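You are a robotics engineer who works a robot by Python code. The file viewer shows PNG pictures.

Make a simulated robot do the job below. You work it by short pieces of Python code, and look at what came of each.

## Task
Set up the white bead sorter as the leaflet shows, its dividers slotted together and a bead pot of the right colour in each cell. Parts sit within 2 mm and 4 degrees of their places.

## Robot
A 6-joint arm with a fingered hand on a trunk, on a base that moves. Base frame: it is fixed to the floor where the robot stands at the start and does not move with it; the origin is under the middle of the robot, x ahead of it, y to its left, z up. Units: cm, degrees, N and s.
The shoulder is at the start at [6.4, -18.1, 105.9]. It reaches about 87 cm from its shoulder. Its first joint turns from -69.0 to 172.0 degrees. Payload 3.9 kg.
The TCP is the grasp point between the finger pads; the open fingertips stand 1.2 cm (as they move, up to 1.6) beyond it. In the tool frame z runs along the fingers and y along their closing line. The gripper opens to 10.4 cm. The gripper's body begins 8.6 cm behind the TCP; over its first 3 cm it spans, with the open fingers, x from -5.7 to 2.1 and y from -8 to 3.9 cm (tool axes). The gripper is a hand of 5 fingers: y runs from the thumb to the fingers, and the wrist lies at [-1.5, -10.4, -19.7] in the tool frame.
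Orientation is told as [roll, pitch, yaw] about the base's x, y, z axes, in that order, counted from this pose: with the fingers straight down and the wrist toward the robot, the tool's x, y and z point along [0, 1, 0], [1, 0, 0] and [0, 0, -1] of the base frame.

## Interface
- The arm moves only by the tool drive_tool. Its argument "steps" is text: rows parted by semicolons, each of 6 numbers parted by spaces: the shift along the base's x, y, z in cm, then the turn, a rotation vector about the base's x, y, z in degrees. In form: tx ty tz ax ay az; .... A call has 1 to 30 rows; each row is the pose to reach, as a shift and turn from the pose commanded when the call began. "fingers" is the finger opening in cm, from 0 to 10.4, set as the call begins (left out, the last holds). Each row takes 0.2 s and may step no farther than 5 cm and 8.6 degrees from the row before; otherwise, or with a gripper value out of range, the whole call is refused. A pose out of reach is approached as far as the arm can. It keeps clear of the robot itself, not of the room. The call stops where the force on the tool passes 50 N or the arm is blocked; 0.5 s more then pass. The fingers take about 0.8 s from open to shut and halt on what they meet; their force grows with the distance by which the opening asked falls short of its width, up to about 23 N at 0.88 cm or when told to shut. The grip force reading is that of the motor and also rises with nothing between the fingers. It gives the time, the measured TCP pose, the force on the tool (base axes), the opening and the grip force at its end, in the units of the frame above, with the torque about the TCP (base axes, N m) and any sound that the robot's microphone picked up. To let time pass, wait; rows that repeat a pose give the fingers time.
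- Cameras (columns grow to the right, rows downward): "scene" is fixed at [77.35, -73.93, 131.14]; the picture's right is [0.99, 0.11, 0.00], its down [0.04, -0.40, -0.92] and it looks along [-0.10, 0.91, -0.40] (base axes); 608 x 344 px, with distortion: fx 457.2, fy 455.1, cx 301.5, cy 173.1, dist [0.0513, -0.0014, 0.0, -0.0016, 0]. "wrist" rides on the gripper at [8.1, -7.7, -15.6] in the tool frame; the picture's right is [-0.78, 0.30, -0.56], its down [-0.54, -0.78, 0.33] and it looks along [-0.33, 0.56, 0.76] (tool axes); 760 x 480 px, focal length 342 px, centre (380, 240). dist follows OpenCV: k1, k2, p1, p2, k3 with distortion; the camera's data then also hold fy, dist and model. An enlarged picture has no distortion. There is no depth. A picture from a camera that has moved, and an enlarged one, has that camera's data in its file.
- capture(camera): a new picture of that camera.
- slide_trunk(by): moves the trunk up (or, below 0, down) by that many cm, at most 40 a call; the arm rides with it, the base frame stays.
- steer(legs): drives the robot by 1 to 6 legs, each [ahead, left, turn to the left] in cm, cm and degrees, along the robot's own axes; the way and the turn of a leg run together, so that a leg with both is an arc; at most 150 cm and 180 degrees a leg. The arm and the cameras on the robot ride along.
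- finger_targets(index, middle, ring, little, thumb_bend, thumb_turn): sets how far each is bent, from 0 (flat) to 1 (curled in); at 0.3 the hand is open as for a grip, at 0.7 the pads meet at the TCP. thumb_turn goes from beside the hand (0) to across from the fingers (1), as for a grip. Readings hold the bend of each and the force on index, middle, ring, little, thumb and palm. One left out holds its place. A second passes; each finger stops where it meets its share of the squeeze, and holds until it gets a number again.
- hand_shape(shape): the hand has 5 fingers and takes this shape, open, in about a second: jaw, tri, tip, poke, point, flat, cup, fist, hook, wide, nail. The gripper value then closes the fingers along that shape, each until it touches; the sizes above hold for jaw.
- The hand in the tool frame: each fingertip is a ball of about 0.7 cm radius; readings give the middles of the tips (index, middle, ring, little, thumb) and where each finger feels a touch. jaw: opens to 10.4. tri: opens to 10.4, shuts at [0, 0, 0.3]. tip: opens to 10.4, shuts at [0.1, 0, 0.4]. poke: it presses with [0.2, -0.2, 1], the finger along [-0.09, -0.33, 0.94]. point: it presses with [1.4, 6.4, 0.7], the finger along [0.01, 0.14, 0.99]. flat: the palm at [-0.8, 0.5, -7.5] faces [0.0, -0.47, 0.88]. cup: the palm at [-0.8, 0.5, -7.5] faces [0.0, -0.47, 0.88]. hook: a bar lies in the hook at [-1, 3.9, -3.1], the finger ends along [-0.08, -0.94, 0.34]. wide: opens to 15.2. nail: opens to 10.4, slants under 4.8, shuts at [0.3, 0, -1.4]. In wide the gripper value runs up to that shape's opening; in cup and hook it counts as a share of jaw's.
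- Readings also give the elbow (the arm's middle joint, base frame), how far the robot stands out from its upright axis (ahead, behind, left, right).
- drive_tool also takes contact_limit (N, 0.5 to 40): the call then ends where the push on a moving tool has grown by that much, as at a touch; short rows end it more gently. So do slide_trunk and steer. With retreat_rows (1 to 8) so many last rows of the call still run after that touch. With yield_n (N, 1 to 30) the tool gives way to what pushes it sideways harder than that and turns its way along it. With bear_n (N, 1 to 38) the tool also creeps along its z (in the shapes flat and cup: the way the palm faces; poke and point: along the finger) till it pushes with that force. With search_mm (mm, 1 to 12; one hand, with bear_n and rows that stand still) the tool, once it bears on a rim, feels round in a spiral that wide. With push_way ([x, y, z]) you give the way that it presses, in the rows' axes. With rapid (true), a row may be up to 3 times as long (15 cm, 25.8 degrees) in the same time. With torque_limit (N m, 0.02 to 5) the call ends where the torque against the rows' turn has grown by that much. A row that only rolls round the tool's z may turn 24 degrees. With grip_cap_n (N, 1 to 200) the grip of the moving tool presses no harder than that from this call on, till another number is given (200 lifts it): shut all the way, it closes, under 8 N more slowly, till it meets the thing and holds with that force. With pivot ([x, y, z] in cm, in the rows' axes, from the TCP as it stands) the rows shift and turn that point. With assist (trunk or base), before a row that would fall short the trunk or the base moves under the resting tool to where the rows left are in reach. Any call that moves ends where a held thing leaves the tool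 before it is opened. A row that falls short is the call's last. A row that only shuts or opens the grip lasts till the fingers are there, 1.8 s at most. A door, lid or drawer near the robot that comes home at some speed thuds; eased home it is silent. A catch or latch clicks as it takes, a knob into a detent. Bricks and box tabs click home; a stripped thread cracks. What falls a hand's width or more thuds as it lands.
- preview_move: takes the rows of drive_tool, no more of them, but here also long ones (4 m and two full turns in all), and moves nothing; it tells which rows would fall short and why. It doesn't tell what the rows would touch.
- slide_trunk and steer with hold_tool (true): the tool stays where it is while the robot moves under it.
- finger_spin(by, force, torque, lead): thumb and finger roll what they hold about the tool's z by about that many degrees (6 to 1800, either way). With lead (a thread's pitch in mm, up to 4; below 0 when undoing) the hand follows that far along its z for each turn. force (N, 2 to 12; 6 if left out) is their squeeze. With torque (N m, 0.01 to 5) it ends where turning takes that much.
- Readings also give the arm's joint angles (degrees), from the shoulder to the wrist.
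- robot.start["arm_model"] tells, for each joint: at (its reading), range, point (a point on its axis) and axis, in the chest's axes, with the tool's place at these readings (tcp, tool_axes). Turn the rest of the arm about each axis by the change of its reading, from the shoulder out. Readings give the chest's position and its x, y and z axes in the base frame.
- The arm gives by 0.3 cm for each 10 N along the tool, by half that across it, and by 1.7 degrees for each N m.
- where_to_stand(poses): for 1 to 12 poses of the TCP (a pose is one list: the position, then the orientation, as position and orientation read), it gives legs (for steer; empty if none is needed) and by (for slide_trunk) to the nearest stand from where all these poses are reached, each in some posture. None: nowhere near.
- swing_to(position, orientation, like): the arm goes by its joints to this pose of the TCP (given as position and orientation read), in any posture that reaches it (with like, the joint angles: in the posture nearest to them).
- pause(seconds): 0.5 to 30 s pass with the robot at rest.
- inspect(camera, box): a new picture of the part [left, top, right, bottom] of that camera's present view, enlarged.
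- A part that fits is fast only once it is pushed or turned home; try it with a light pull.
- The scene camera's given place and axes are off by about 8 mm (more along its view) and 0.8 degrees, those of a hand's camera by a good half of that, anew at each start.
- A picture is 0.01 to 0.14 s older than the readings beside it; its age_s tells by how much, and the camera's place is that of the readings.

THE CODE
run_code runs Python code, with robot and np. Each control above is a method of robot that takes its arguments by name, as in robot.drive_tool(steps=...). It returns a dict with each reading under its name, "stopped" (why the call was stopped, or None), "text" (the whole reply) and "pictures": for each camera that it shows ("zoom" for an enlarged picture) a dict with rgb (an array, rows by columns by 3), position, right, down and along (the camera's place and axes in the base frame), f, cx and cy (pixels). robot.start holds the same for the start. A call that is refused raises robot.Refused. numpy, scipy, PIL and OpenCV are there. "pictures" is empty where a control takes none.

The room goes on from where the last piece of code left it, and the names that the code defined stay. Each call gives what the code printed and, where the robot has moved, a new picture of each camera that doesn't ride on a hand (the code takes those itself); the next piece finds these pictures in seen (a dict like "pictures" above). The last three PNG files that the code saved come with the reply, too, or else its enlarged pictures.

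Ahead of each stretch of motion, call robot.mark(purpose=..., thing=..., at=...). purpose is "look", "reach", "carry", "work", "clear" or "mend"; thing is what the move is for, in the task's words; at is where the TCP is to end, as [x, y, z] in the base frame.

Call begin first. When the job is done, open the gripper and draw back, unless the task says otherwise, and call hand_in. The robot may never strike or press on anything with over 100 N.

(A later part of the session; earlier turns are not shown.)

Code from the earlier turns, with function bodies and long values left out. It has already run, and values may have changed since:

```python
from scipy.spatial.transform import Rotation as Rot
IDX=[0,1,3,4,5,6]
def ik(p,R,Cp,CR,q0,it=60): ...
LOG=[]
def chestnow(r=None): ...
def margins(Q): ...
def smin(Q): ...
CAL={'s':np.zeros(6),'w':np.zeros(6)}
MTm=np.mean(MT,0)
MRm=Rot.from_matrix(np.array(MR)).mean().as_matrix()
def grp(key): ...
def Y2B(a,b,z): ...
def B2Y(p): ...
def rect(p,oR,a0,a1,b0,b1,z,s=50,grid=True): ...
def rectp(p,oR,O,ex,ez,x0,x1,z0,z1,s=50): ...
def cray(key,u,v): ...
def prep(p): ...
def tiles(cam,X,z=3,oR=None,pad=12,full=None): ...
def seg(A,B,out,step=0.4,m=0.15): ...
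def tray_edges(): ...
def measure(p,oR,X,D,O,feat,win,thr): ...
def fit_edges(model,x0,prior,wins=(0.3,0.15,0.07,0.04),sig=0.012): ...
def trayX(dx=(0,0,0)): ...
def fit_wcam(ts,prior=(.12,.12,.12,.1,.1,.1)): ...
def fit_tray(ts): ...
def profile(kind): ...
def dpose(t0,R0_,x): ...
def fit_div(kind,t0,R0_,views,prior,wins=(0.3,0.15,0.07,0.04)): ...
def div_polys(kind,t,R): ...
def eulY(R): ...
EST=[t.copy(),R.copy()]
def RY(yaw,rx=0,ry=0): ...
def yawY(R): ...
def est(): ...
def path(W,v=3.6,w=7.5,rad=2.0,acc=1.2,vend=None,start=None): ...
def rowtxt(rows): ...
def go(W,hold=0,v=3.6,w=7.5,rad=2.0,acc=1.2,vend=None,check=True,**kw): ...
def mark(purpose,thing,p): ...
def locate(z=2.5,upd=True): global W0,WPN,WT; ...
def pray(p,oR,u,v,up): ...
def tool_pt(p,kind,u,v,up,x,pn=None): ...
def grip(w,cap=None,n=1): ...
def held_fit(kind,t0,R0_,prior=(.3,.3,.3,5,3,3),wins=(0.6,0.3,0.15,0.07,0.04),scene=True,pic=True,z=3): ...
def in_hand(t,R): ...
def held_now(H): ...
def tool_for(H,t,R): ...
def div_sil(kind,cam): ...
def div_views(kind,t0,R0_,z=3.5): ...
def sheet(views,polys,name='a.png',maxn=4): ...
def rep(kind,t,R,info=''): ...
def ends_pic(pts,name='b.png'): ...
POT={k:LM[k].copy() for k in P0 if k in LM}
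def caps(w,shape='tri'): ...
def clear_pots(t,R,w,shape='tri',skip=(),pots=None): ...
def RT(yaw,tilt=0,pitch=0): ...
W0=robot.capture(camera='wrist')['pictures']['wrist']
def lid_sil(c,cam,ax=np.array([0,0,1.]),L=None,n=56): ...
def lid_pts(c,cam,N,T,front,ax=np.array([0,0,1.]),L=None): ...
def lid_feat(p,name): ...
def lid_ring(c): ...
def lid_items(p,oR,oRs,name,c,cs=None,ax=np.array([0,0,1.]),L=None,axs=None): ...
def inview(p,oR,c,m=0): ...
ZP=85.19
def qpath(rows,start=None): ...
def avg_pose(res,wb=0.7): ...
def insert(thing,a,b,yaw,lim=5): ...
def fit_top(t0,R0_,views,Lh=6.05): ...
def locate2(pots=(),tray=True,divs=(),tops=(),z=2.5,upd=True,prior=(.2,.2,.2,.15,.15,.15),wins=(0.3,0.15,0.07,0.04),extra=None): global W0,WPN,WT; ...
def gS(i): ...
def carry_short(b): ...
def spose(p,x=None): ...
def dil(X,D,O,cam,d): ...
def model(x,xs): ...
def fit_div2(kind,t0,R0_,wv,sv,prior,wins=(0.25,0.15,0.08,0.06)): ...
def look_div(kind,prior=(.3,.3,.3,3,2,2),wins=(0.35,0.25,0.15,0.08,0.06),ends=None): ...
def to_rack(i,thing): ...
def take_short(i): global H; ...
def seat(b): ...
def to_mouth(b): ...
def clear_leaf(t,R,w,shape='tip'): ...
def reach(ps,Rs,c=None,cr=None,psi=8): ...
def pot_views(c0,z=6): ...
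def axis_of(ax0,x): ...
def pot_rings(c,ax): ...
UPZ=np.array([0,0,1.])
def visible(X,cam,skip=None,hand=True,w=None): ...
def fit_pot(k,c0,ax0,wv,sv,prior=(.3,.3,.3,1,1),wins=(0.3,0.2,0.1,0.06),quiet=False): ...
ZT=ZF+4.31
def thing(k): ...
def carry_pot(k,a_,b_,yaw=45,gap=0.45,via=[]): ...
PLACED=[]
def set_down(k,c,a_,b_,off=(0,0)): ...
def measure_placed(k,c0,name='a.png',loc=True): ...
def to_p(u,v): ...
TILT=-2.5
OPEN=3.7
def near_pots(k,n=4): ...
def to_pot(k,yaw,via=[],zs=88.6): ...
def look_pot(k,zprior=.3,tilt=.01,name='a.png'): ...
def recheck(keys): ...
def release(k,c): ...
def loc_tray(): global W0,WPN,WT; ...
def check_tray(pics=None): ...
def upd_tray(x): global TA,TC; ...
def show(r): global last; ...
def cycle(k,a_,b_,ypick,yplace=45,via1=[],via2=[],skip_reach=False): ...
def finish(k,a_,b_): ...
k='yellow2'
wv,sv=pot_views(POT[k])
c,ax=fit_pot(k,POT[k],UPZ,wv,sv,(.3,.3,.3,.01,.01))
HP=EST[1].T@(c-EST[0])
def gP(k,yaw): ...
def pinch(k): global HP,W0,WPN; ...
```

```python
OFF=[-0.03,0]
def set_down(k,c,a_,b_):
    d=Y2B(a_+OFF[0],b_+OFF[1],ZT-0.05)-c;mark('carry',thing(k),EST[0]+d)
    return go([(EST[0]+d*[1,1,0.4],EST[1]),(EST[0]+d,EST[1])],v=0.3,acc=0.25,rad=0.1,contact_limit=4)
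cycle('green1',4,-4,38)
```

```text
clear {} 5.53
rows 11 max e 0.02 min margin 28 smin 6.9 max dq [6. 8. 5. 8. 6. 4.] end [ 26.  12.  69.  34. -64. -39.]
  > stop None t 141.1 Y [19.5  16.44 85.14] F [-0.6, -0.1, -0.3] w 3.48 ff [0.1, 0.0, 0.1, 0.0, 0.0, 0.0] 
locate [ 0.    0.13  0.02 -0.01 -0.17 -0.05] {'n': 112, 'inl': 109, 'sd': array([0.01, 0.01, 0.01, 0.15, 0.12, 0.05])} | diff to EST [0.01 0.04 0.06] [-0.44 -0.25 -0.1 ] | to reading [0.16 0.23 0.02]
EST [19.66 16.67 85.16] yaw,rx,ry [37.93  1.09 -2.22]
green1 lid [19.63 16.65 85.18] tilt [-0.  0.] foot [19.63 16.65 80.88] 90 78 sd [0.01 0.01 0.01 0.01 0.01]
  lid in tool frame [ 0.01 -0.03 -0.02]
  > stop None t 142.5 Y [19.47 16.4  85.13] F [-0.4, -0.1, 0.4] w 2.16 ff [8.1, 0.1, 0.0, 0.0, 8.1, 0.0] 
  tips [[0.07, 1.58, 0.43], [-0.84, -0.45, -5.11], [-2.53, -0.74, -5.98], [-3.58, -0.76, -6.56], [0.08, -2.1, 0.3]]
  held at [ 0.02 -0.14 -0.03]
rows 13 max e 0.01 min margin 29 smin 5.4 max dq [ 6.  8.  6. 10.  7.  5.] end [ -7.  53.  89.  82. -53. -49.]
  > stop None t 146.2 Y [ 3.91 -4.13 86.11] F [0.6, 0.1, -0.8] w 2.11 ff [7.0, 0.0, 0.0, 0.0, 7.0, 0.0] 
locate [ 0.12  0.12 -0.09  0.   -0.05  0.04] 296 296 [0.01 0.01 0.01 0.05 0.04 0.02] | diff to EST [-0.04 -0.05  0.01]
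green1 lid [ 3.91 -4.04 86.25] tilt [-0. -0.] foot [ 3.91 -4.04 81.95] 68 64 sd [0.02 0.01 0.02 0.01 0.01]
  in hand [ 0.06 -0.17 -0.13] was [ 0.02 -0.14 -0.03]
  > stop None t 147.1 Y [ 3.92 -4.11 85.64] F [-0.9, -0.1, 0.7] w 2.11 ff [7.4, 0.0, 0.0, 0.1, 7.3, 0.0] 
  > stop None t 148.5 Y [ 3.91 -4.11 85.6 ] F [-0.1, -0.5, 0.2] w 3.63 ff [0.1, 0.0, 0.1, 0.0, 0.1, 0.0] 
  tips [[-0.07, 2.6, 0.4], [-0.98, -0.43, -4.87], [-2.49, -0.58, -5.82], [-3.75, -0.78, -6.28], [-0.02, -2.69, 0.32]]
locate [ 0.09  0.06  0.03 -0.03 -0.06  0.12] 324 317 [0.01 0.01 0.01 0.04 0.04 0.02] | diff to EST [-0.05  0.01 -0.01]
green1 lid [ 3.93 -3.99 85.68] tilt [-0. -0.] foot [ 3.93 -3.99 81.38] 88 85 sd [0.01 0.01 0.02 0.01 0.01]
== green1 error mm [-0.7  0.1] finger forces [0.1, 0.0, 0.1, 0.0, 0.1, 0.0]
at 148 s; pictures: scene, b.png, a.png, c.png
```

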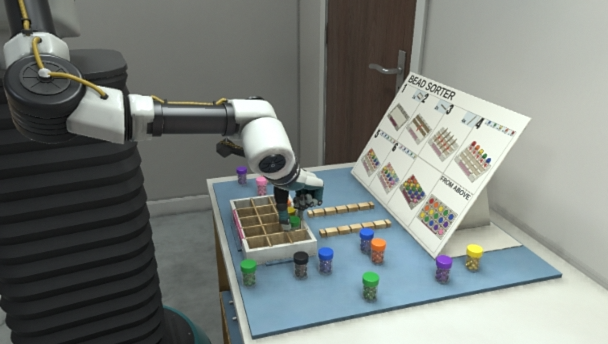

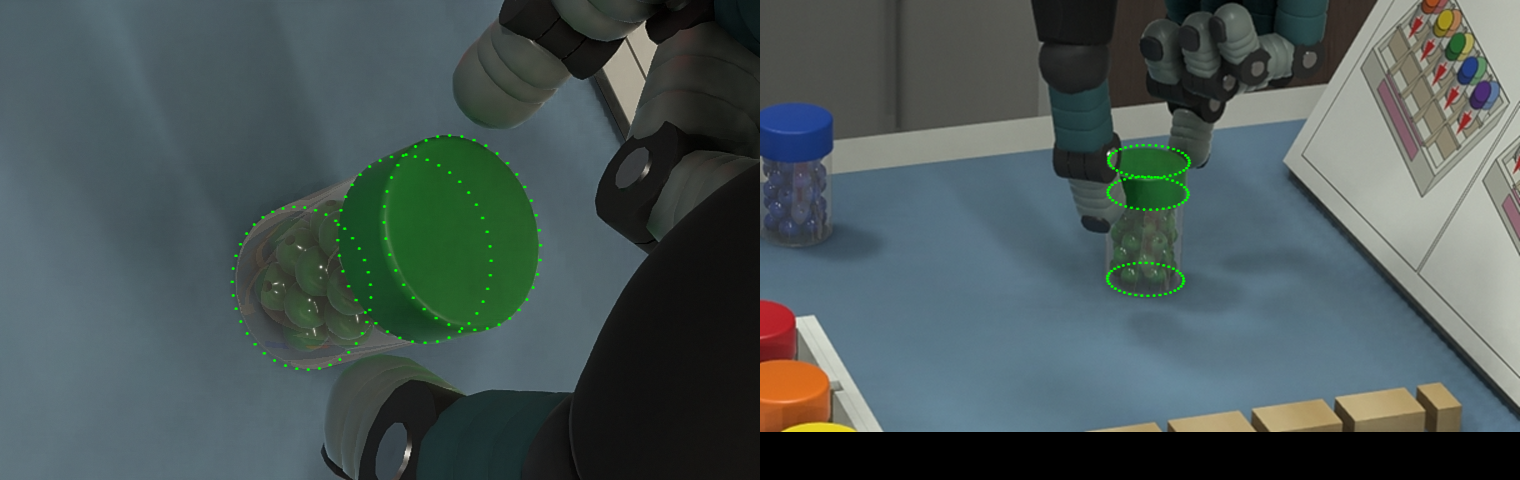

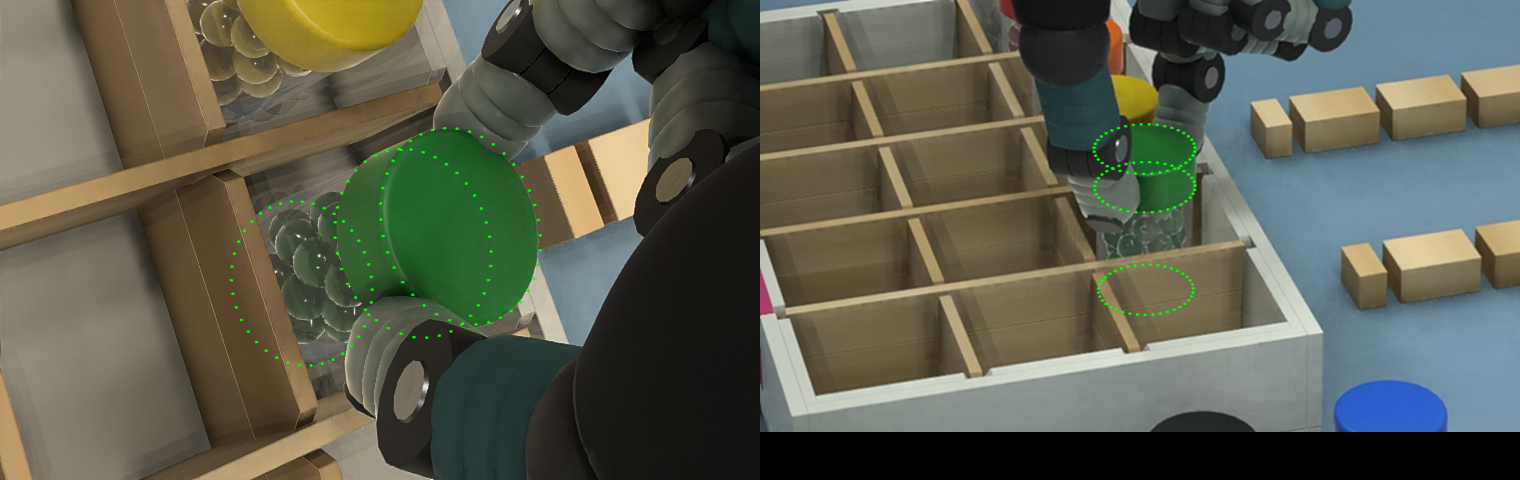

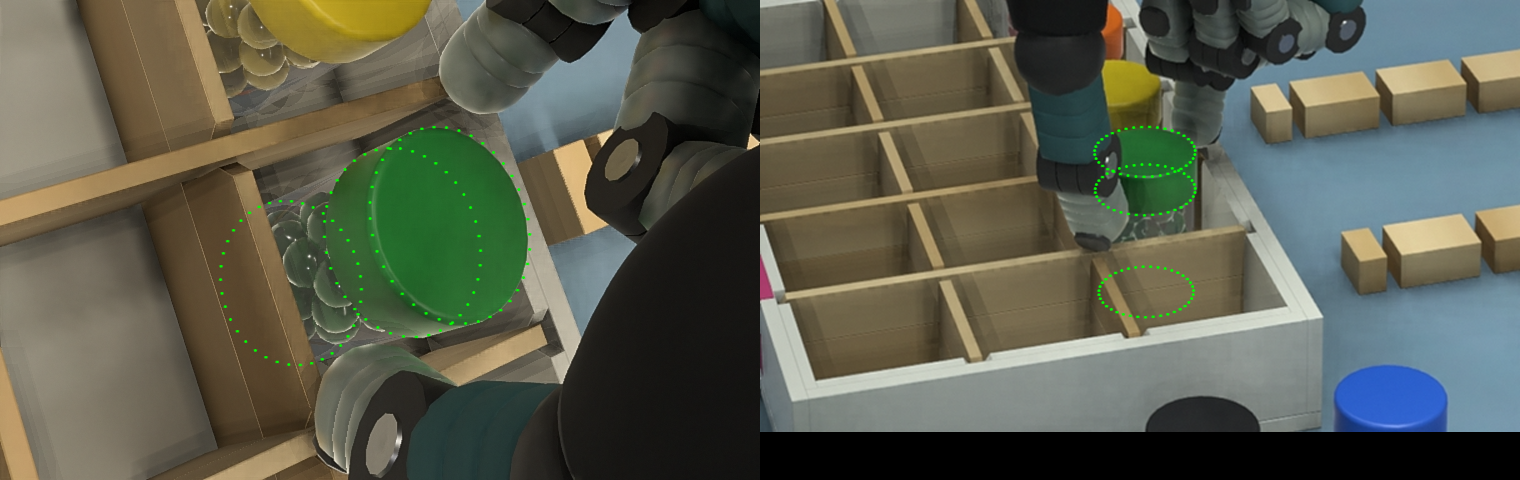

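```python
OFF=[0,0]
print(clear_pots(*gP('blue2',10),OPEN,'tip',('blue2',)))
cycle('blue2',4,-8,10)
```

```text
{}
clear {} 7.59
rows 9 max e 0.02 min margin 19 smin 5.3 max dq [6. 3. 7. 7. 2. 6.] end [ 21.  38.  57.  53. -49. -29.]
  > stop None t 150.8 Y [ 16.59 -11.92  85.13] F [-0.3, -0.4, 0.1] w 3.63 ff [0.0, 0.1, 0.0, 0.0, 0.0, 0.0] 
locate [ 0.03  0.03  0.02  0.03 -0.01  0.05] {'n': 120, 'inl': 115, 'sd': array([0.01, 0.01, 0.01, 0.14, 0.14, 0.04])} | diff to EST [ 0.18  0.05 -0.  ] [0.08 0.08 0.01] | to reading [ 0.01  0.28 -0.03]
EST [ 16.6  -11.64  85.1 ] yaw,rx,ry [10.02  0.51 -2.38]
blue2 lid [ 16.41 -11.65  85.19] tilt [-0. -0.] foot [ 16.41 -11.65  80.89] 103 102 sd [0.01 0.01 0.01 0.01 0.01]
  lid in tool frame [ 0.02 -0.18 -0.1 ]
  > stop None t 153.2 Y [ 16.5  -11.76  85.34] F [-0.1, 0.3, 0.1] w 2.18 ff [6.9, 0.0, 0.1, 0.0, 6.8, 0.0] 
  tips [[0.09, 1.71, 0.4], [-0.78, -0.17, -5.85], [-2.48, -0.49, -6.46], [-3.66, -0.59, -7.04], [0.01, -1.99, 0.32]]
  held at [ 0.12 -0.1  -0.1 ]
rows 11 max e 0.01 min margin 21 smin 5.1 max dq [6. 5. 7. 8. 3. 8.] end [ -5.  55.  82.  89. -55. -57.]
  > stop None t 155.9 Y [ 3.9  -8.33 86.07] F [-0.1, -0.2, 0.3] w 2.18 ff [6.9, 0.0, 0.0, 0.1, 6.8, 0.1] 
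locate [ 0.01  0.11  0.15 -0.06 -0.07  0.02] 363 363 [0.   0.   0.01 0.04 0.03 0.02] | diff to EST [-0.2  -0.05  0.02]
blue2 lid [ 3.78 -8.07 86.21] tilt [-0. -0.] foot [ 3.78 -8.07 81.91] 69 62 sd [0.02 0.01 0.02 0.01 0.01]
  in hand [ 0.13 -0.12 -0.15] was [ 0.12 -0.1  -0.1 ]
  > stop None t 157.4 Y [ 4.18 -8.11 85.72] F [0.3, 0.4, 1.6] w 2.18 ff [6.8, 0.1, 0.1, 0.0, 7.0, 0.0] 
  > stop None t 158.8 Y [ 4.2  -8.13 85.68] F [0.2, -0.2, 0.0] w 3.63 ff [0.0, 0.1, 0.1, 0.1, 0.4, 0.0] 
  tips [[-0.01, 2.56, 0.47], [-0.79, -0.4, -4.77], [-2.52, -0.63, -5.84], [-3.65, -0.78, -6.42], [0.08, -2.59, 0.31]]
locate [-0.02 -0.02 -0.03 -0.07 -0.02 -0.01] 357 352 [0.   0.   0.01 0.04 0.03 0.02] | diff to EST [ 0.03 -0.01 -0.03]
blue2 lid [ 4.   -8.01 85.69] tilt [-0.  0.] foot [ 4.   -8.01 81.39] 90 85 sd [0.01 0.01 0.02 0.01 0.01]
== blue2 error mm [-0.  -0.1] finger forces [0.0, 0.1, 0.1, 0.1, 0.4, 0.0]
at 159 s; pictures: scene, b.png, a.png, c.png
```

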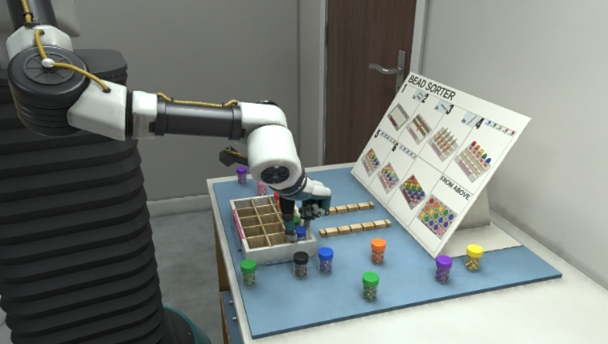

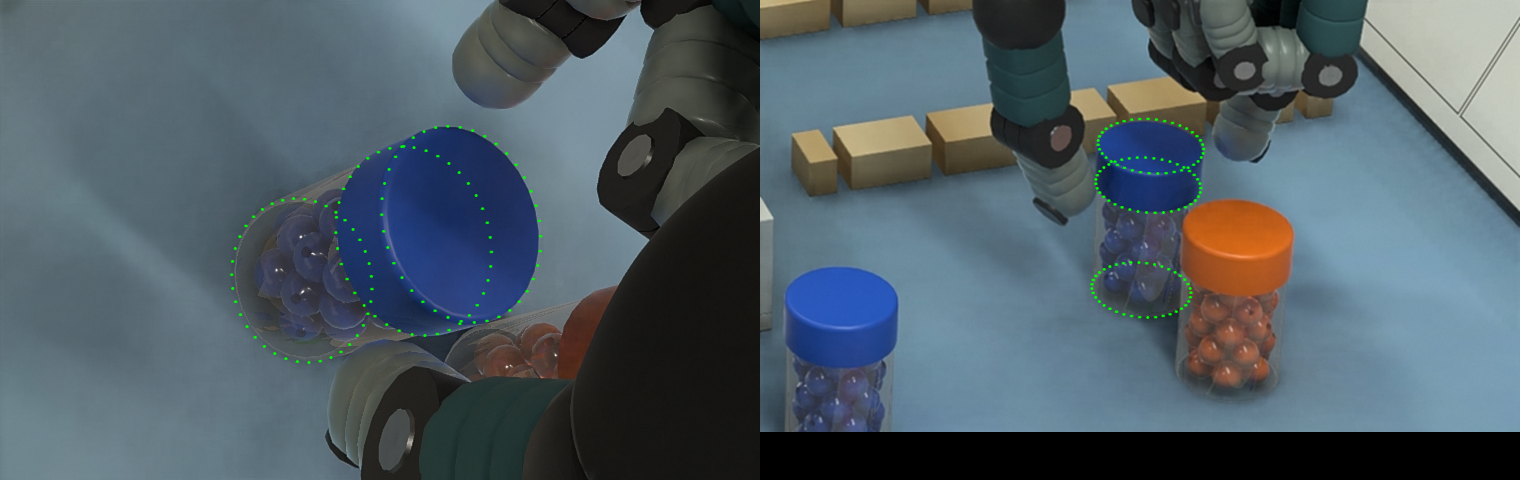

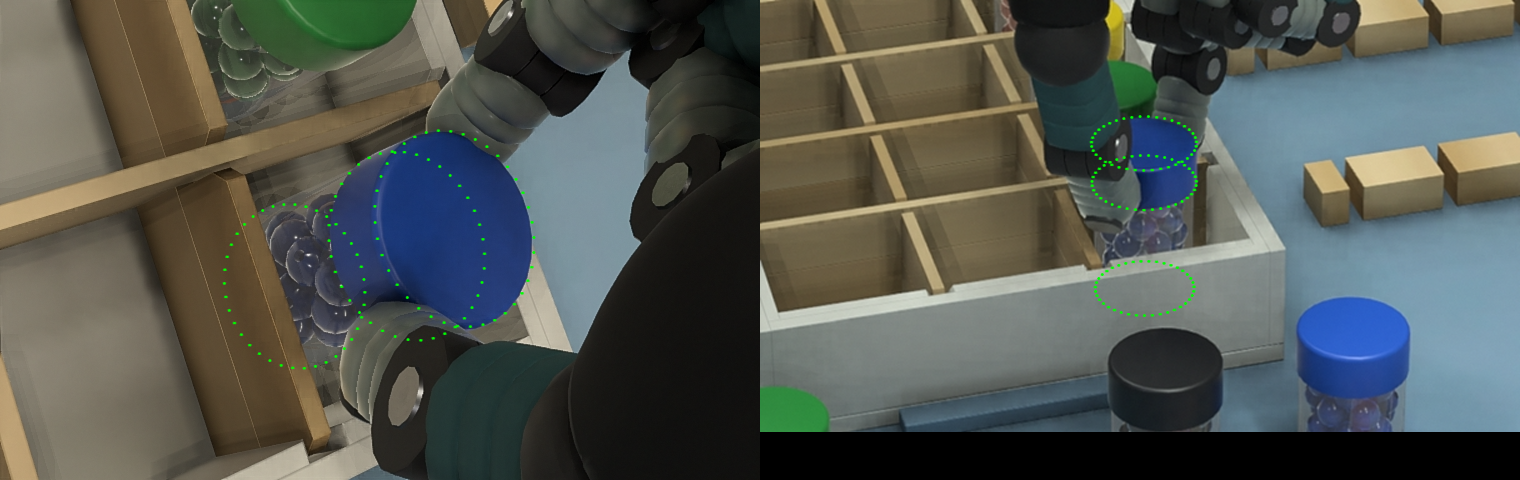

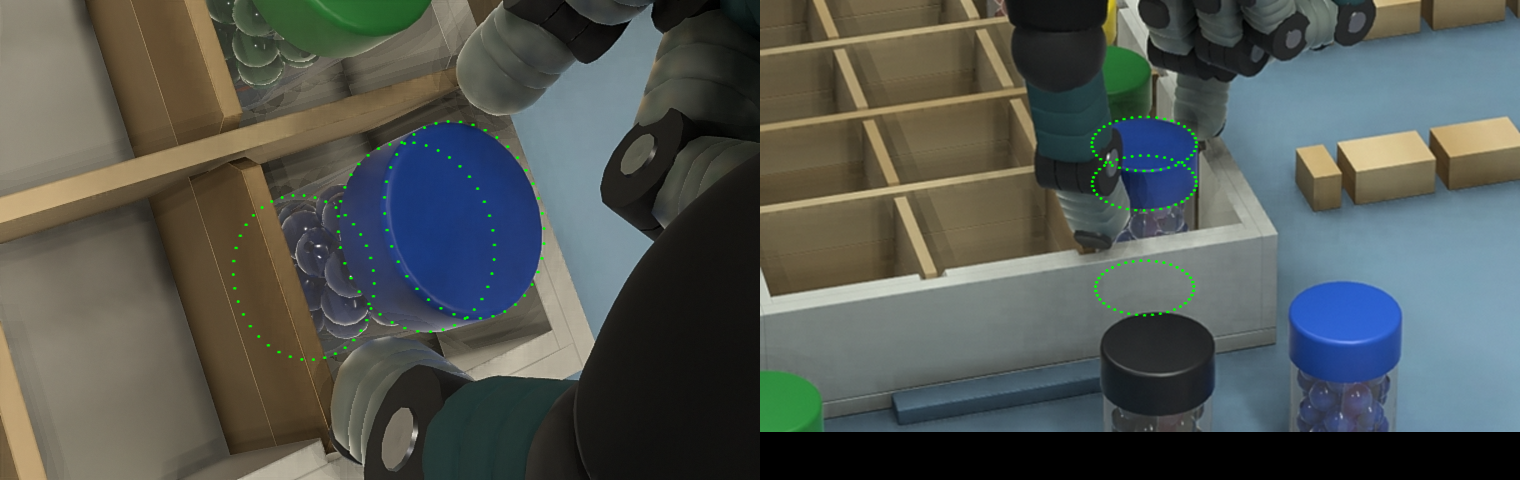

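```python
def path(W,v=3.6,w=7.5,rad=2.0,acc=1.2,vend=None,start=None,vc=1.5):
    p0,R0_=start or EST;N=[np.zeros(6)]
    for p,R in W: N.append(np.r_[np.array(p)-p0,np.degrees(Rot.from_matrix(R@R0_.T).as_rotvec())])
    Dn=[N[0]];ci=[]
    for i in range(1,len(N)-1):
        d1=(N[i]-N[i-1])[:3];d2=(N[i+1]-N[i])[:3];l1=np.linalg.norm(d1);l2=np.linalg.norm(d2)
        A=N[i]+(N[i-1]-N[i])*min(.5,rad/max(l1,1e-6));B=N[i]+(N[i+1]-N[i])*min(.5,rad/max(l2,1e-6))
        if d1@d2<0.6*l1*l2: ci.append(len(Dn)+4)
        Dn+=[(1-s)**2*A+2*s*(1-s)*N[i]+s*s*B for s in np.linspace(0,1,9)]
    Dn=np.array(Dn+[N[-1]]);d=np.diff(Dn,axis=0)
    S=np.r_[0,np.cumsum(np.maximum(np.linalg.norm(d[:,:3],axis=1),np.linalg.norm(d[:,3:],axis=1)*v/w)+1e-9)];L=S[-1]
    s=np.linspace(0,L,600);ve=(vend or acc*.6)*.5
    sp=np.minimum(v,np.minimum(np.sqrt((acc*.5)**2+2*acc*s),np.sqrt(ve**2+2*acc*(L-s))))
    for i in ci: sp=np.minimum(sp,np.sqrt(vc**2+2*acc*np.abs(s-S[i])))
    T=np.r_[0,np.cumsum(np.diff(s)*2/(sp[1:]+sp[:-1]))];n=int(min(30,max(1,np.ceil(T[-1]))))
    sk=np.interp(np.arange(1,n+1)*T[-1]/n,T,s)
    return np.array([np.interp(sk,S,Dn[:,i]) for i in range(6)]).T
def gP(k,yaw):
    R=RT(yaw,TILT);return np.r_[POT[k][:2],ZP-0.06]-R[:,0]*0.05,R
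def set_down(k,c,a_,b_):
    d=Y2B(a_+OFF[0],b_+OFF[1],ZT-0.01)-c;mark('carry',thing(k),EST[0]+d)
    return go([(EST[0]+d*[1,1,0.4],EST[1]),(EST[0]+d,EST[1])],v=0.3,acc=0.25,rad=0.1,contact_limit=4)
def carry_pot(k,a_,b_,yaw=45,gap=0.45,via=[],zc=91.6):
    Rp=RT(yaw,TILT);tp=Y2B(a_,b_,ZT)-Rp@HP
    W=[(np.r_[EST[0][:2],zc],EST[1])]+via+[(np.r_[tp[:2],zc],Rp),(tp+[0,0,gap],Rp)];qpath(path(W,3.6,7.5,1.3,vend=0.5))
    mark('carry',thing(k),tp);return go(W,rad=1.3,vend=0.5)
x=check_tray()
if np.abs(x[:2]).max()>0.04: upd_tray(x)
cycle('orange2',0,8,-10)
```

```text
tray shift (a,b) [0.008, -0.005] turn -0.02 dil 0.011 {'n': 352, 'inl': 341, 'sd': array([0.  , 0.01, 0.03, 0.  ])}
clear {} 7.09
rows 13 max e 0.02 min margin 17 smin 5.4 max dq [4. 3. 4. 8. 3. 8.] end [ 23.  37.  54.  37. -43.  -5.]
  > stop None t 162.7 Y [ 16.98 -15.79  85.11] F [-0.3, -0.1, 0.3] w 3.56 ff [0.0, 0.1, 0.1, 0.0, 0.0, 0.1] 
locate [ 0.01  0.1   0.09 -0.15  0.   -0.07] {'n': 165, 'inl': 162, 'sd': array([0.01, 0.01, 0.02, 0.08, 0.13, 0.06])} | diff to EST [0.1  0.01 0.08] [-0.08  0.12  0.16] | to reading [0.07 0.03 0.1 ]
EST [ 17.05 -15.76  85.21] yaw,rx,ry [-9.85 -0.5  -2.34]
orange2 lid [ 16.96 -15.73  85.18] tilt [-0.  0.] foot [ 16.96 -15.73  80.88] 108 108 sd [0.01 0.01 0.01 0.01 0.01]
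  lid in tool frame [ 0.01 -0.1   0.03]
  > stop None t 164.1 Y [ 16.96 -15.97  85.32] F [0.5, -0.2, 0.0] w 2.16 ff [6.9, 0.0, 0.1, 0.0, 7.0, 0.0] 
  tips [[-0.01, 1.66, 0.42], [-0.78, -0.28, -5.34], [-2.39, -0.71, -5.97], [-3.61, -0.83, -6.62], [0.0, -1.99, 0.32]]
  held at [ 0.02 -0.08  0.02]
rows 16 max e 0.01 min margin 19 smin 5.7 max dq [6. 5. 8. 4. 3. 5.] end [-16.  41. 111.  57. -55. -29.]
  > stop None t 168.5 Y [-0.01  7.92 86.31] F [-0.4, -0.2, -0.4] w 2.0 ff [6.9, 0.0, 0.1, 0.0, 7.0, 0.0] 
locate [-0.04 -0.06 -0.02 -0.03 -0.01  0.05] 106 104 [0.01 0.01 0.04 0.1  0.11 0.06] | diff to EST [-0.11 -0.09 -0.03]
orange2 lid [-0.18  7.95 86.13] tilt [0. 0.] foot [-0.18  7.95 81.83] 65 62 sd [0.02 0.01 0.02 0.01 0.01]
  in hand [ 0.09 -0.1   0.  ] was [ 0.02 -0.08  0.02]
  > stop None t 169.7 Y [ 0.21  7.91 85.84] F [-1.0, -0.4, 1.4] w 2.04 ff [7.6, 0.0, 0.0, 0.0, 7.4, 0.0] 
  > stop None t 171.0 Y [ 0.22  7.88 85.8 ] F [0.2, 0.2, 0.0] w 3.75 ff [0.0, 0.1, 0.0, 0.1, 0.1, 0.0] 
  tips [[-0.02, 2.57, 0.43], [-0.94, -0.44, -4.83], [-2.47, -0.84, -5.73], [-3.55, -0.75, -6.26], [0.08, -2.68, 0.35]]
locate [-0.04  0.05 -0.07 -0.01  0.    0.09] 101 98 [0.01 0.01 0.04 0.11 0.12 0.06] | diff to EST [ 0.    0.08 -0.02]
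orange2 lid [ 0.06  8.06 85.68] tilt [0. 0.] foot [ 0.06  8.06 81.38] 95 92 sd [0.01 0.01 0.02 0.01 0.01]
== orange2 error mm [0.6 0.6] finger forces [0.0, 0.1, 0.0, 0.1, 0.1, 0.0]
at 171 s; pictures: scene, b.png, a.png, c.png
```

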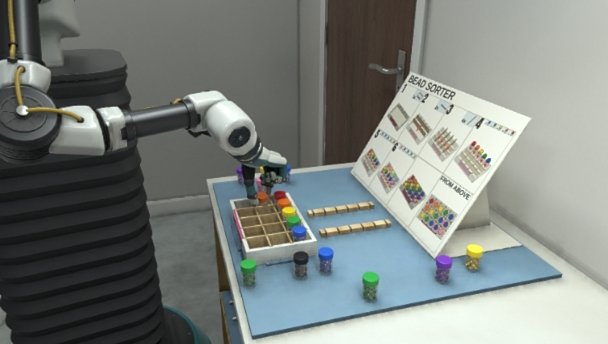

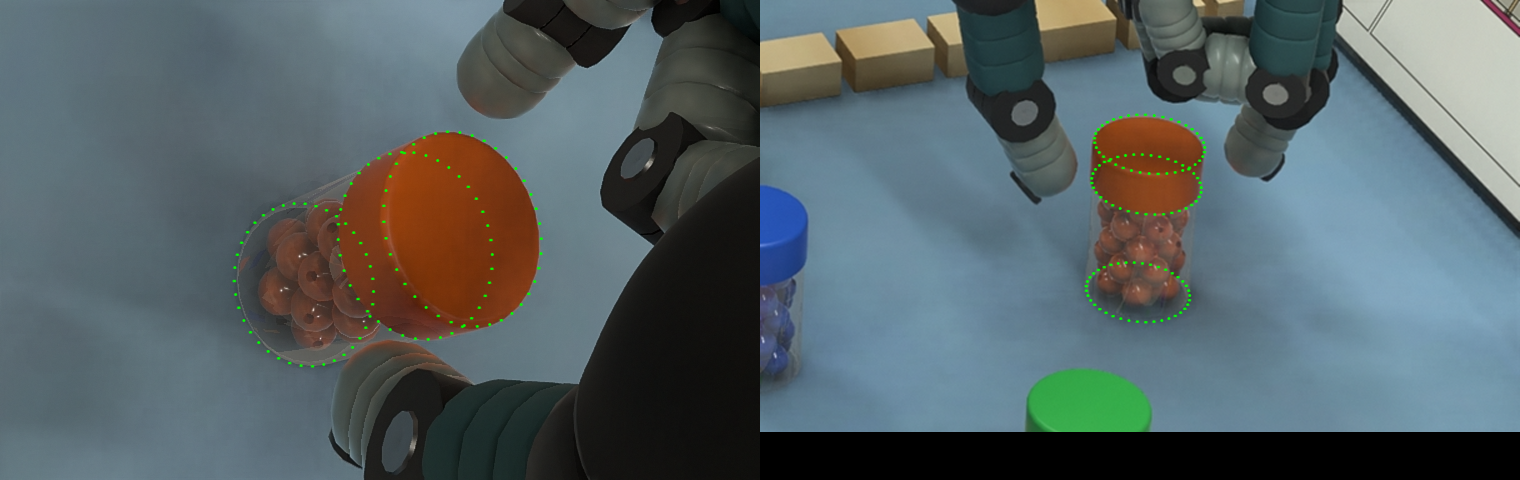

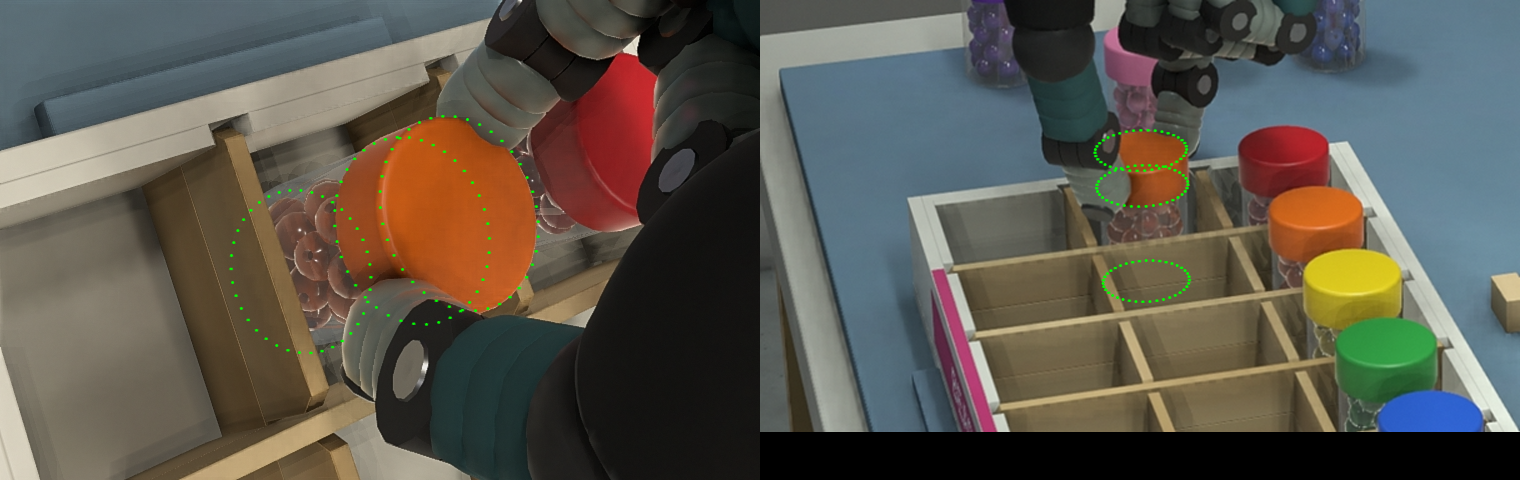

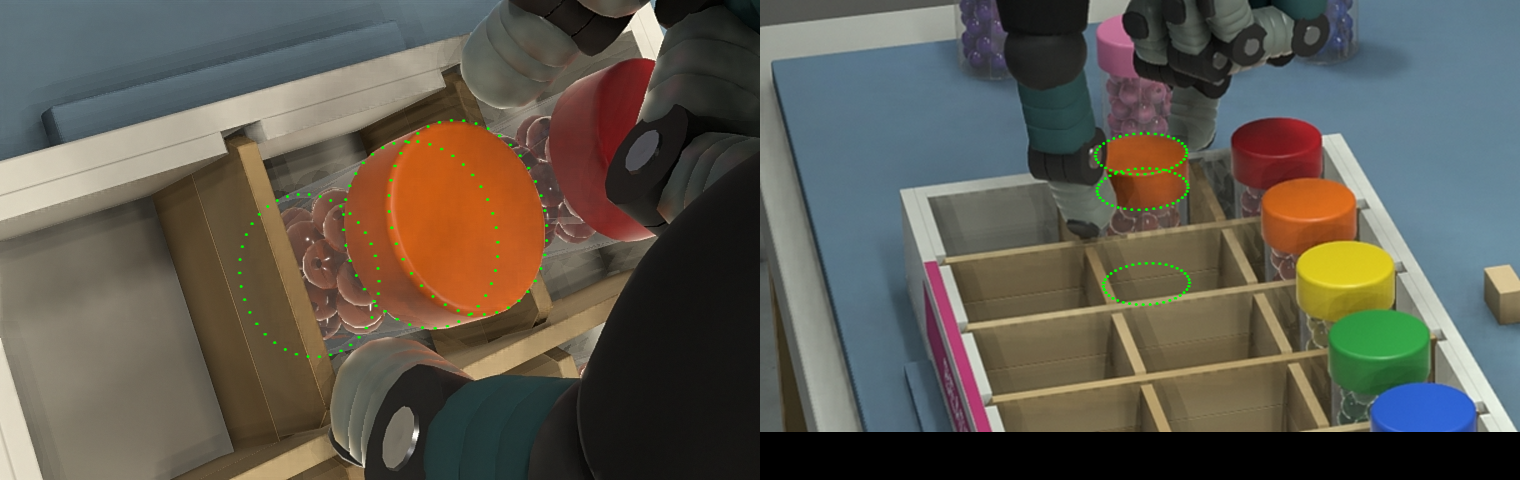

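```python
CELL={'red':(4,8),'orange1':(4,4),'yellow2':(4,0),'green1':(4,-4),'blue2':(4,-8),'orange2':(0,8),'yellow1':(0,4),'green3':(0,0),'blue1':(0,-4),'purple1':(0,-8),'yellow3':(-4,8),'green2':(-4,4),'blue3':(-4,0),'purple2':(-4,-4),'pink':(-4,-8)}
def scene_check(keys=None,z=85.68):
    keys=keys or PLACED
    _,st=tiles('scene',np.vstack([L for q in keys for L in lid_ring(POT[q])]),6,pad=4);sv=[(p,spose(p)) for p in st];out=[]
    for q in keys:
        if visible(np.vstack(lid_ring(POT[q])),sv[0][1][0],q).mean()<0.4: continue
        c,_=fit_pot(q,np.r_[POT[q][:2],z],UPZ,[],[v for v in sv if inview(*v,POT[q],20)],(.2,.2,.001,.01,.01),quiet=True);out.append('%s %s'%(q,((B2Y(c)[:2]-CELL[q])*10).round(1)))
    print('scene errors mm:',' | '.join(out))
cycle('yellow1',0,4,75);scene_check()
```

```text
clear {} 19.25
rows 10 max e 0.01 min margin 13 smin 6.7 max dq [6. 8. 3. 4. 9. 7.] end [  9.   7.  96.  43. -88. -62.]
  > stop None t 174.0 Y [ 4.46 24.56 85.01] F [-0.2, -0.1, 0.0] w 3.75 ff [0.1, 0.0, 0.1, 0.0, 0.0, 0.0] 
locate [ 0.24  0.04  0.1   0.07 -0.11 -0.09] {'n': 202, 'inl': 155, 'sd': array([0.01, 0.01, 0.01, 0.1 , 0.12, 0.06])} | diff to EST [-0.    0.   -0.08] [ 0.27 -0.14 -0.11] | to reading [0.02 0.26 0.04]
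EST [ 4.49 24.82 85.05] yaw,rx,ry [74.91  2.68 -0.79]
yellow1 lid [ 4.43 24.84 85.2 ] tilt [ 0. -0.] foot [ 4.43 24.84 80.9 ] 76 65 sd [0.01 0.01 0.02 0.01 0.01]
  lid in tool frame [ 0.06  0.01 -0.16]
  > stop None t 175.6 Y [ 4.47 24.55 85.02] F [0.6, 0.1, 1.2] w 2.21 ff [7.2, 0.0, 0.0, 0.1, 7.2, 0.1] 
  tips [[-0.03, 1.63, 0.39], [-0.75, -0.3, -5.37], [-2.51, -0.68, -6.17], [-3.57, -0.8, -6.74], [-0.01, -2.06, 0.26]]
  held at [ 0.13 -0.08 -0.16]
rows 14 max e 0.01 min margin 14 smin 5.1 max dq [ 6.  9.  4.  4. 10.  5.] end [-17.  49. 107.  67. -49. -33.]
  > stop None t 178.8 Y [ 0.01  3.89 86.1 ] F [0.1, 0.3, -0.2] w 2.21 ff [7.0, 0.0, 0.0, 0.0, 7.0, 0.0] 
locate [ 0.13  0.16 -0.19 -0.07  0.02  0.03] 169 168 [0.01 0.01 0.03 0.06 0.1  0.04] | diff to EST [-0.08  0.01  0.08]
yellow1 lid [-0.16  4.   86.28] tilt [ 0. -0.] foot [-0.16  4.   81.98] 74 65 sd [0.02 0.01 0.02 0.01 0.01]
  in hand [ 0.18 -0.13 -0.23] was [ 0.13 -0.08 -0.16]
  > stop None t 180.4 Y [ 0.16  3.72 85.49] F [-0.5, 0.0, 0.5] w 2.21 ff [7.2, 0.0, 0.0, 0.1, 7.2, 0.0] 
  > stop None t 181.8 Y [ 0.17  3.7  85.47] F [-0.2, 0.1, 0.8] w 3.84 ff [0.0, 0.0, 0.0, 0.0, 1.1, 0.1] 
  tips [[0.01, 2.52, 0.43], [-0.79, -0.46, -4.81], [-2.43, -0.68, -5.65], [-3.69, -0.75, -6.32], [0.0, -2.73, 0.24]]
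locate [ 0.01  0.01 -0.   -0.12 -0.03  0.03] 163 162 [0.01 0.01 0.03 0.06 0.1  0.04] | diff to EST [ 0.04 -0.05 -0.03]
yellow1 lid [ 0.04  3.98 85.68] tilt [ 0. -0.] foot [ 0.04  3.98 81.38] 92 77 sd [0.01 0.01 0.02 0.01 0.01]
== yellow1 error mm [ 0.4 -0.2] finger forces [0.0, 0.0, 0.0, 0.0, 1.1, 0.1]
scene errors mm: orange1 [ 0.4 -0.6] | yellow2 [0.5 0.1] | green1 [-0.6 -0.2] | blue2 [ 0.1 -0.2] | yellow1 [ 0.8 -0.2]
at 182 s; pictures: scene, b.png, a.png, c.png
```

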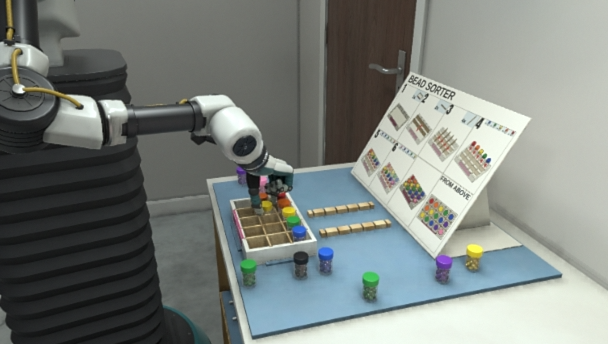

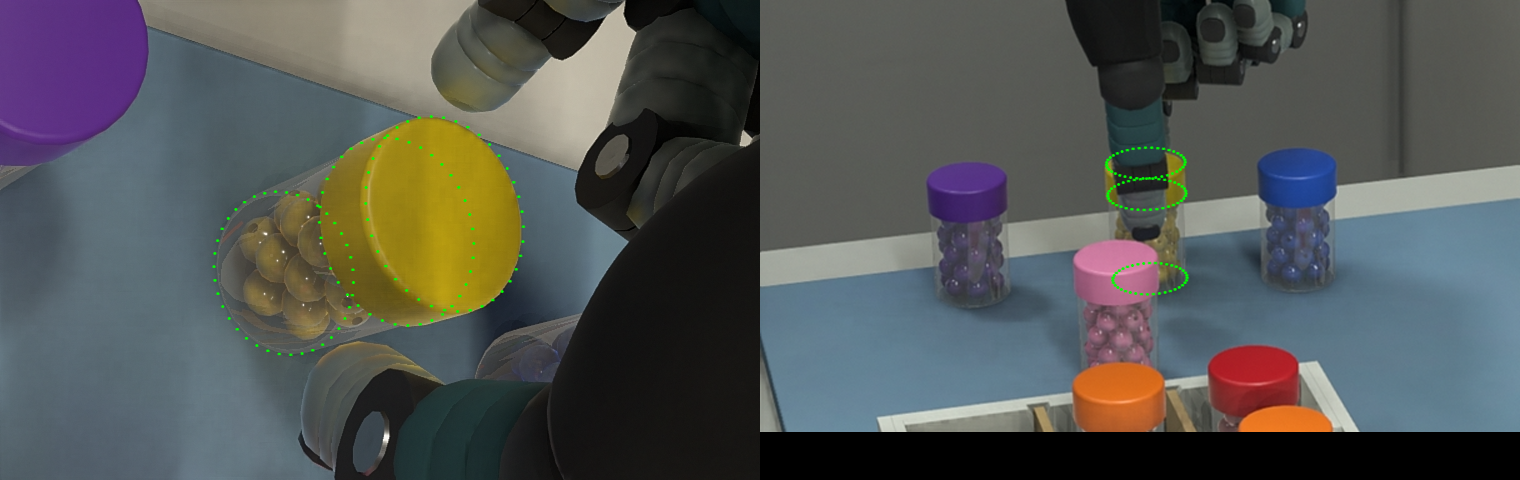

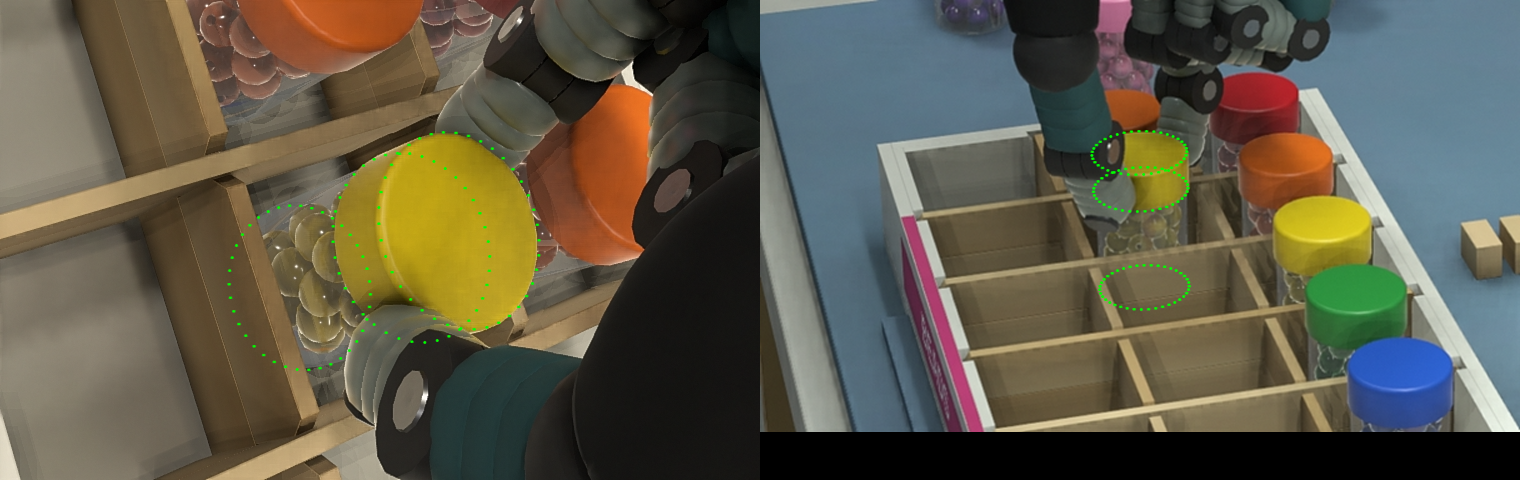

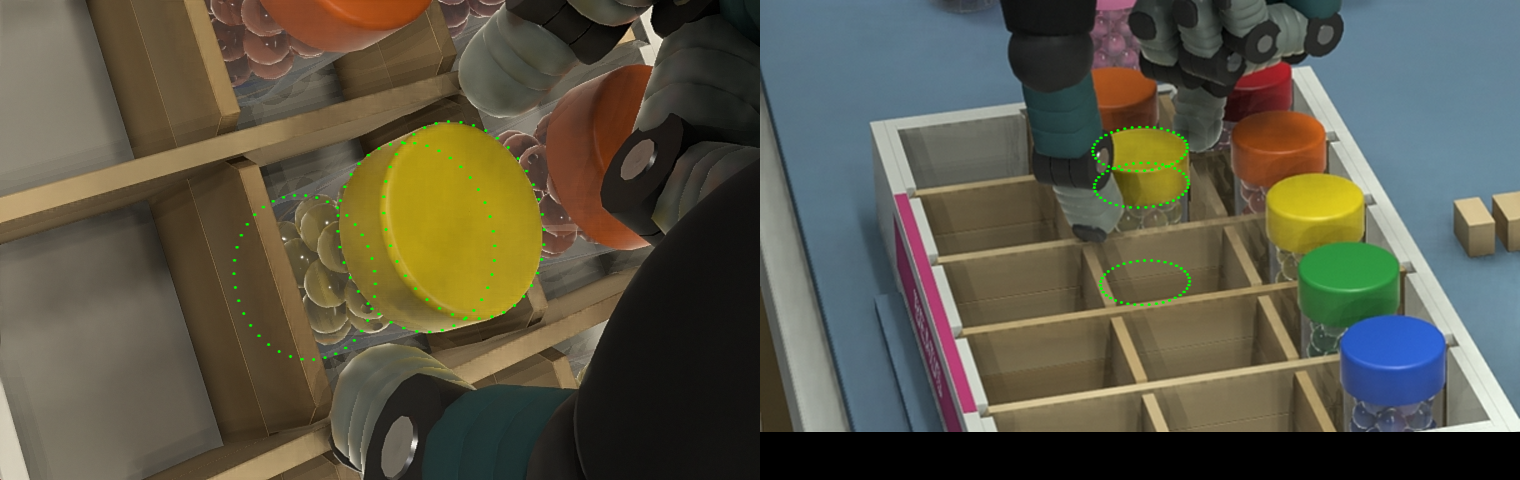

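```python
TILT=-1.5
def gP(k,yaw):
    R=RT(yaw,TILT);return np.r_[POT[k][:2],ZP-0.03]-R[:,0]*0.05,R
def qfrom(q0,start,W,**kw):
    rows=path(W,3.6,7.5,1.2,vend=0.5,start=start);p0,R0_=start;c,cr=chestnow();q=np.array(q0);Q=[];E=[]
    for r_ in rows:
        q,e=ik(p0+r_[:3],Rot.from_rotvec(np.radians(r_[3:])).as_matrix()@R0_,c,cr,q);Q.append(q);E.append(e)
    Q=np.array(Q);print('   rows',len(rows),'max e %.2f'%max(E),'margin %.0f'%margins(Q).min(),'smin %.1f'%smin(Q).min(),'max dq',np.abs(np.diff(Q,axis=0)).max(0).round(0),'end',Q[-1].round(0));return Q[-1]
q0=np.array(last['joint angles'])[IDX]
for y in (75,90,100):
    g,Rg=gP('green3',y);print(y,clear_pots(g,Rg,OPEN,'tip',('green3',)))
    q=qfrom(q0,EST,[(np.r_[EST[0][:2],88.6],EST[1]),(np.r_[g[:2],88.6],Rg),(g,Rg)])
    tp=Y2B(0,0,ZT);Rp=RT(45,TILT)
    qfrom(q,(g,Rg),[(np.r_[g[:2],90.6],Rg),(np.r_[tp[:2],91.4],Rp),(tp,Rp)])
    qfrom(q,(g,Rg),[(np.r_[g[:2],90.6],Rg),(Y2B(-2,-5,91.2),RT(y-10,TILT)),(np.r_[tp[:2],91.4],Rp),(tp,Rp)])
```

```text
75 {}
   rows 11 max e 0.02 margin 25 smin 3.2 max dq [ 4.  8.  8. 16.  9. 17.] end [ -10.   64.   66.  110.  -75. -102.]
   rows 12 max e 0.01 margin 15 smin 1.3 max dq [ 6. 10.  8. 28. 11. 27.] end [-19.  55. 103.  75. -46. -38.]
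   rows 13 max e 0.01 margin 20 smin 2.6 max dq [ 5.  9.  6. 12.  9. 15.] end [-19.  55. 103.  75. -46. -38.]
90 {}
   rows 12 max e 0.02 margin 21 smin 3.9 max dq [ 5.  6.  8. 14. 10. 16.] end [   1.   59.   60.   98.  -90. -113.]
   rows 13 max e 0.02 margin 18 smin 2.0 max dq [ 6.  9.  7. 18. 12. 20.] end [-19.  55. 103.  75. -46. -38.]
   rows 15 max e 0.01 margin 23 smin 3.1 max dq [ 5.  9.  6.  8.  9. 12.] end [-19.  55. 103.  75. -46. -38.]
100 {}
   rows 13 max e 0.01 margin 17 smin 3.7 max dq [ 5.  5.  7. 13. 10. 15.] end [   8.   55.   56.   89.  -98. -121.]
   rows 15 max e 0.02 margin 17 smin 2.3 max dq [ 5.  8.  6. 14. 10. 16.] end [-19.  55. 103.  75. -46. -38.]
   rows 16 max e 0.02 margin 17 smin 3.2 max dq [ 5.  9.  6.  7.  9. 11.] end [-19.  55. 103.  75. -46. -38.]
at 182 s; pictures: none, as the robot has not moved
```

```python
def cycle(k,a_,b_,ypick,yplace=45,via1=[],via2=[],skip_reach=False,zc=91.6):
    if not skip_reach and not to_pot(k,ypick,via1): print('CHECK at the pot');return False
    if not pinch(k): print('CHECK pinch');return False
    r=carry_pot(k,a_,b_,yplace,via=via2,zc=zc)
    if r['stopped'] or r['finger forces'][0]<4: print('CHECK carry');return False
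    return finish(k,a_,b_)
cycle('green3',0,0,85,via1=[(Y2B(-1.5,-4,88.6),RT(72,TILT))],via2=[(Y2B(-2,-5,90.6),RT(72,TILT))],zc=90.6);scene_check()
```

```text
clear {} 29.37
rows 13 max e 0.01 min margin 22 smin 3.9 max dq [ 3.  4.  6. 10.  8. 13.] end [  -2.   60.   62.  102.  -85. -109.]
  > stop None t 185.5 Y [ -7.09 -15.79  85.1 ] F [0.0, -0.6, 0.1] w 3.88 ff [0.0, 0.0, 0.0, 0.1, 0.1, 0.0] 
locate [ 0.02  0.03  0.1  -0.1  -0.04 -0.05] {'n': 342, 'inl': 277, 'sd': array([0.01, 0.01, 0.01, 0.03, 0.03, 0.02])} | diff to EST [ 0.04  0.11 -0.03] [-0.19 -0.35 -0.25] | to reading [-0.01  0.17  0.03]
EST [ -7.1  -15.62  85.13] yaw,rx,ry [84.76  1.31 -0.48]
green3 lid [ -7.18 -15.72  85.19] tilt [-0. -0.] foot [ -7.18 -15.72  80.89] 71 71 sd [0.01 0.01 0.02 0.01 0.01]
  lid in tool frame [ 0.07 -0.11 -0.07]
  > stop None t 187.1 Y [ -7.07 -15.8   85.13] F [-0.1, 0.6, -0.3] w 2.31 ff [7.5, 0.0, 0.0, 0.1, 7.3, 0.0] 
  tips [[-0.04, 1.61, 0.39], [-0.85, -0.46, -5.35], [-2.45, -0.74, -6.04], [-3.5, -0.74, -6.6], [0.06, -2.02, 0.36]]
  held at [ 0.07 -0.18 -0.07]
rows 14 max e 0.02 min margin 24 smin 3.5 max dq [ 4.  7.  6.  9.  8. 12.] end [-18.  55. 103.  75. -46. -37.]
  > stop None t 191.0 Y [ 0.17 -0.17 86.03] F [0.0, 0.0, 0.6] w 2.31 ff [7.1, 0.0, 0.0, 0.0, 7.1, 0.0] 
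locate [-0.05  0.08 -0.09 -0.08  0.02  0.04] 125 125 [0.01 0.01 0.01 0.06 0.08 0.04] | diff to EST [ 0.03 -0.14 -0.03]
green3 lid [-0.03 -0.14 86.19] tilt [ 0. -0.] foot [-0.03 -0.14 81.89] 72 64 sd [0.02 0.01 0.02 0.01 0.01]
  in hand [ 0.11 -0.22 -0.15] was [ 0.07 -0.18 -0.07]
  > stop None t 191.9 Y [ 0.16  0.07 85.73] F [0.4, 0.8, 0.8] w 2.31 ff [7.2, 0.1, 0.1, 0.0, 7.1, 0.1] 
  > stop None t 193.3 Y [ 0.15  0.05 85.74] F [0.0, 0.0, -0.4] w 3.8 ff [0.1, 0.1, 0.0, 0.0, 0.0, 0.0] 
  tips [[0.0, 2.61, 0.36], [-0.93, -0.43, -4.82], [-2.54, -0.76, -5.69], [-3.62, -0.66, -6.39], [0.01, -2.77, 0.36]]
locate [-0.08  0.03 -0.08 -0.02 -0.05  0.08] 121 121 [0.01 0.01 0.01 0.06 0.09 0.04] | diff to EST [0.01 0.05 0.08]
green3 lid [ 0.05  0.09 85.68] tilt [-0. -0.] foot [ 0.05  0.09 81.38] 90 87 sd [0.01 0.01 0.02 0.01 0.01]
== green3 error mm [0.5 0.9] finger forces [0.1, 0.1, 0.0, 0.0, 0.0, 0.0]
scene errors mm: yellow2 [ 0.7 -0.9] | green1 [-0.6 -0.2] | blue2 [ 0.1 -0.2] | yellow1 [0.4 0.4] | green3 [0.6 0.8]
at 193 s; pictures: scene, b.png, a.png, c.png
```

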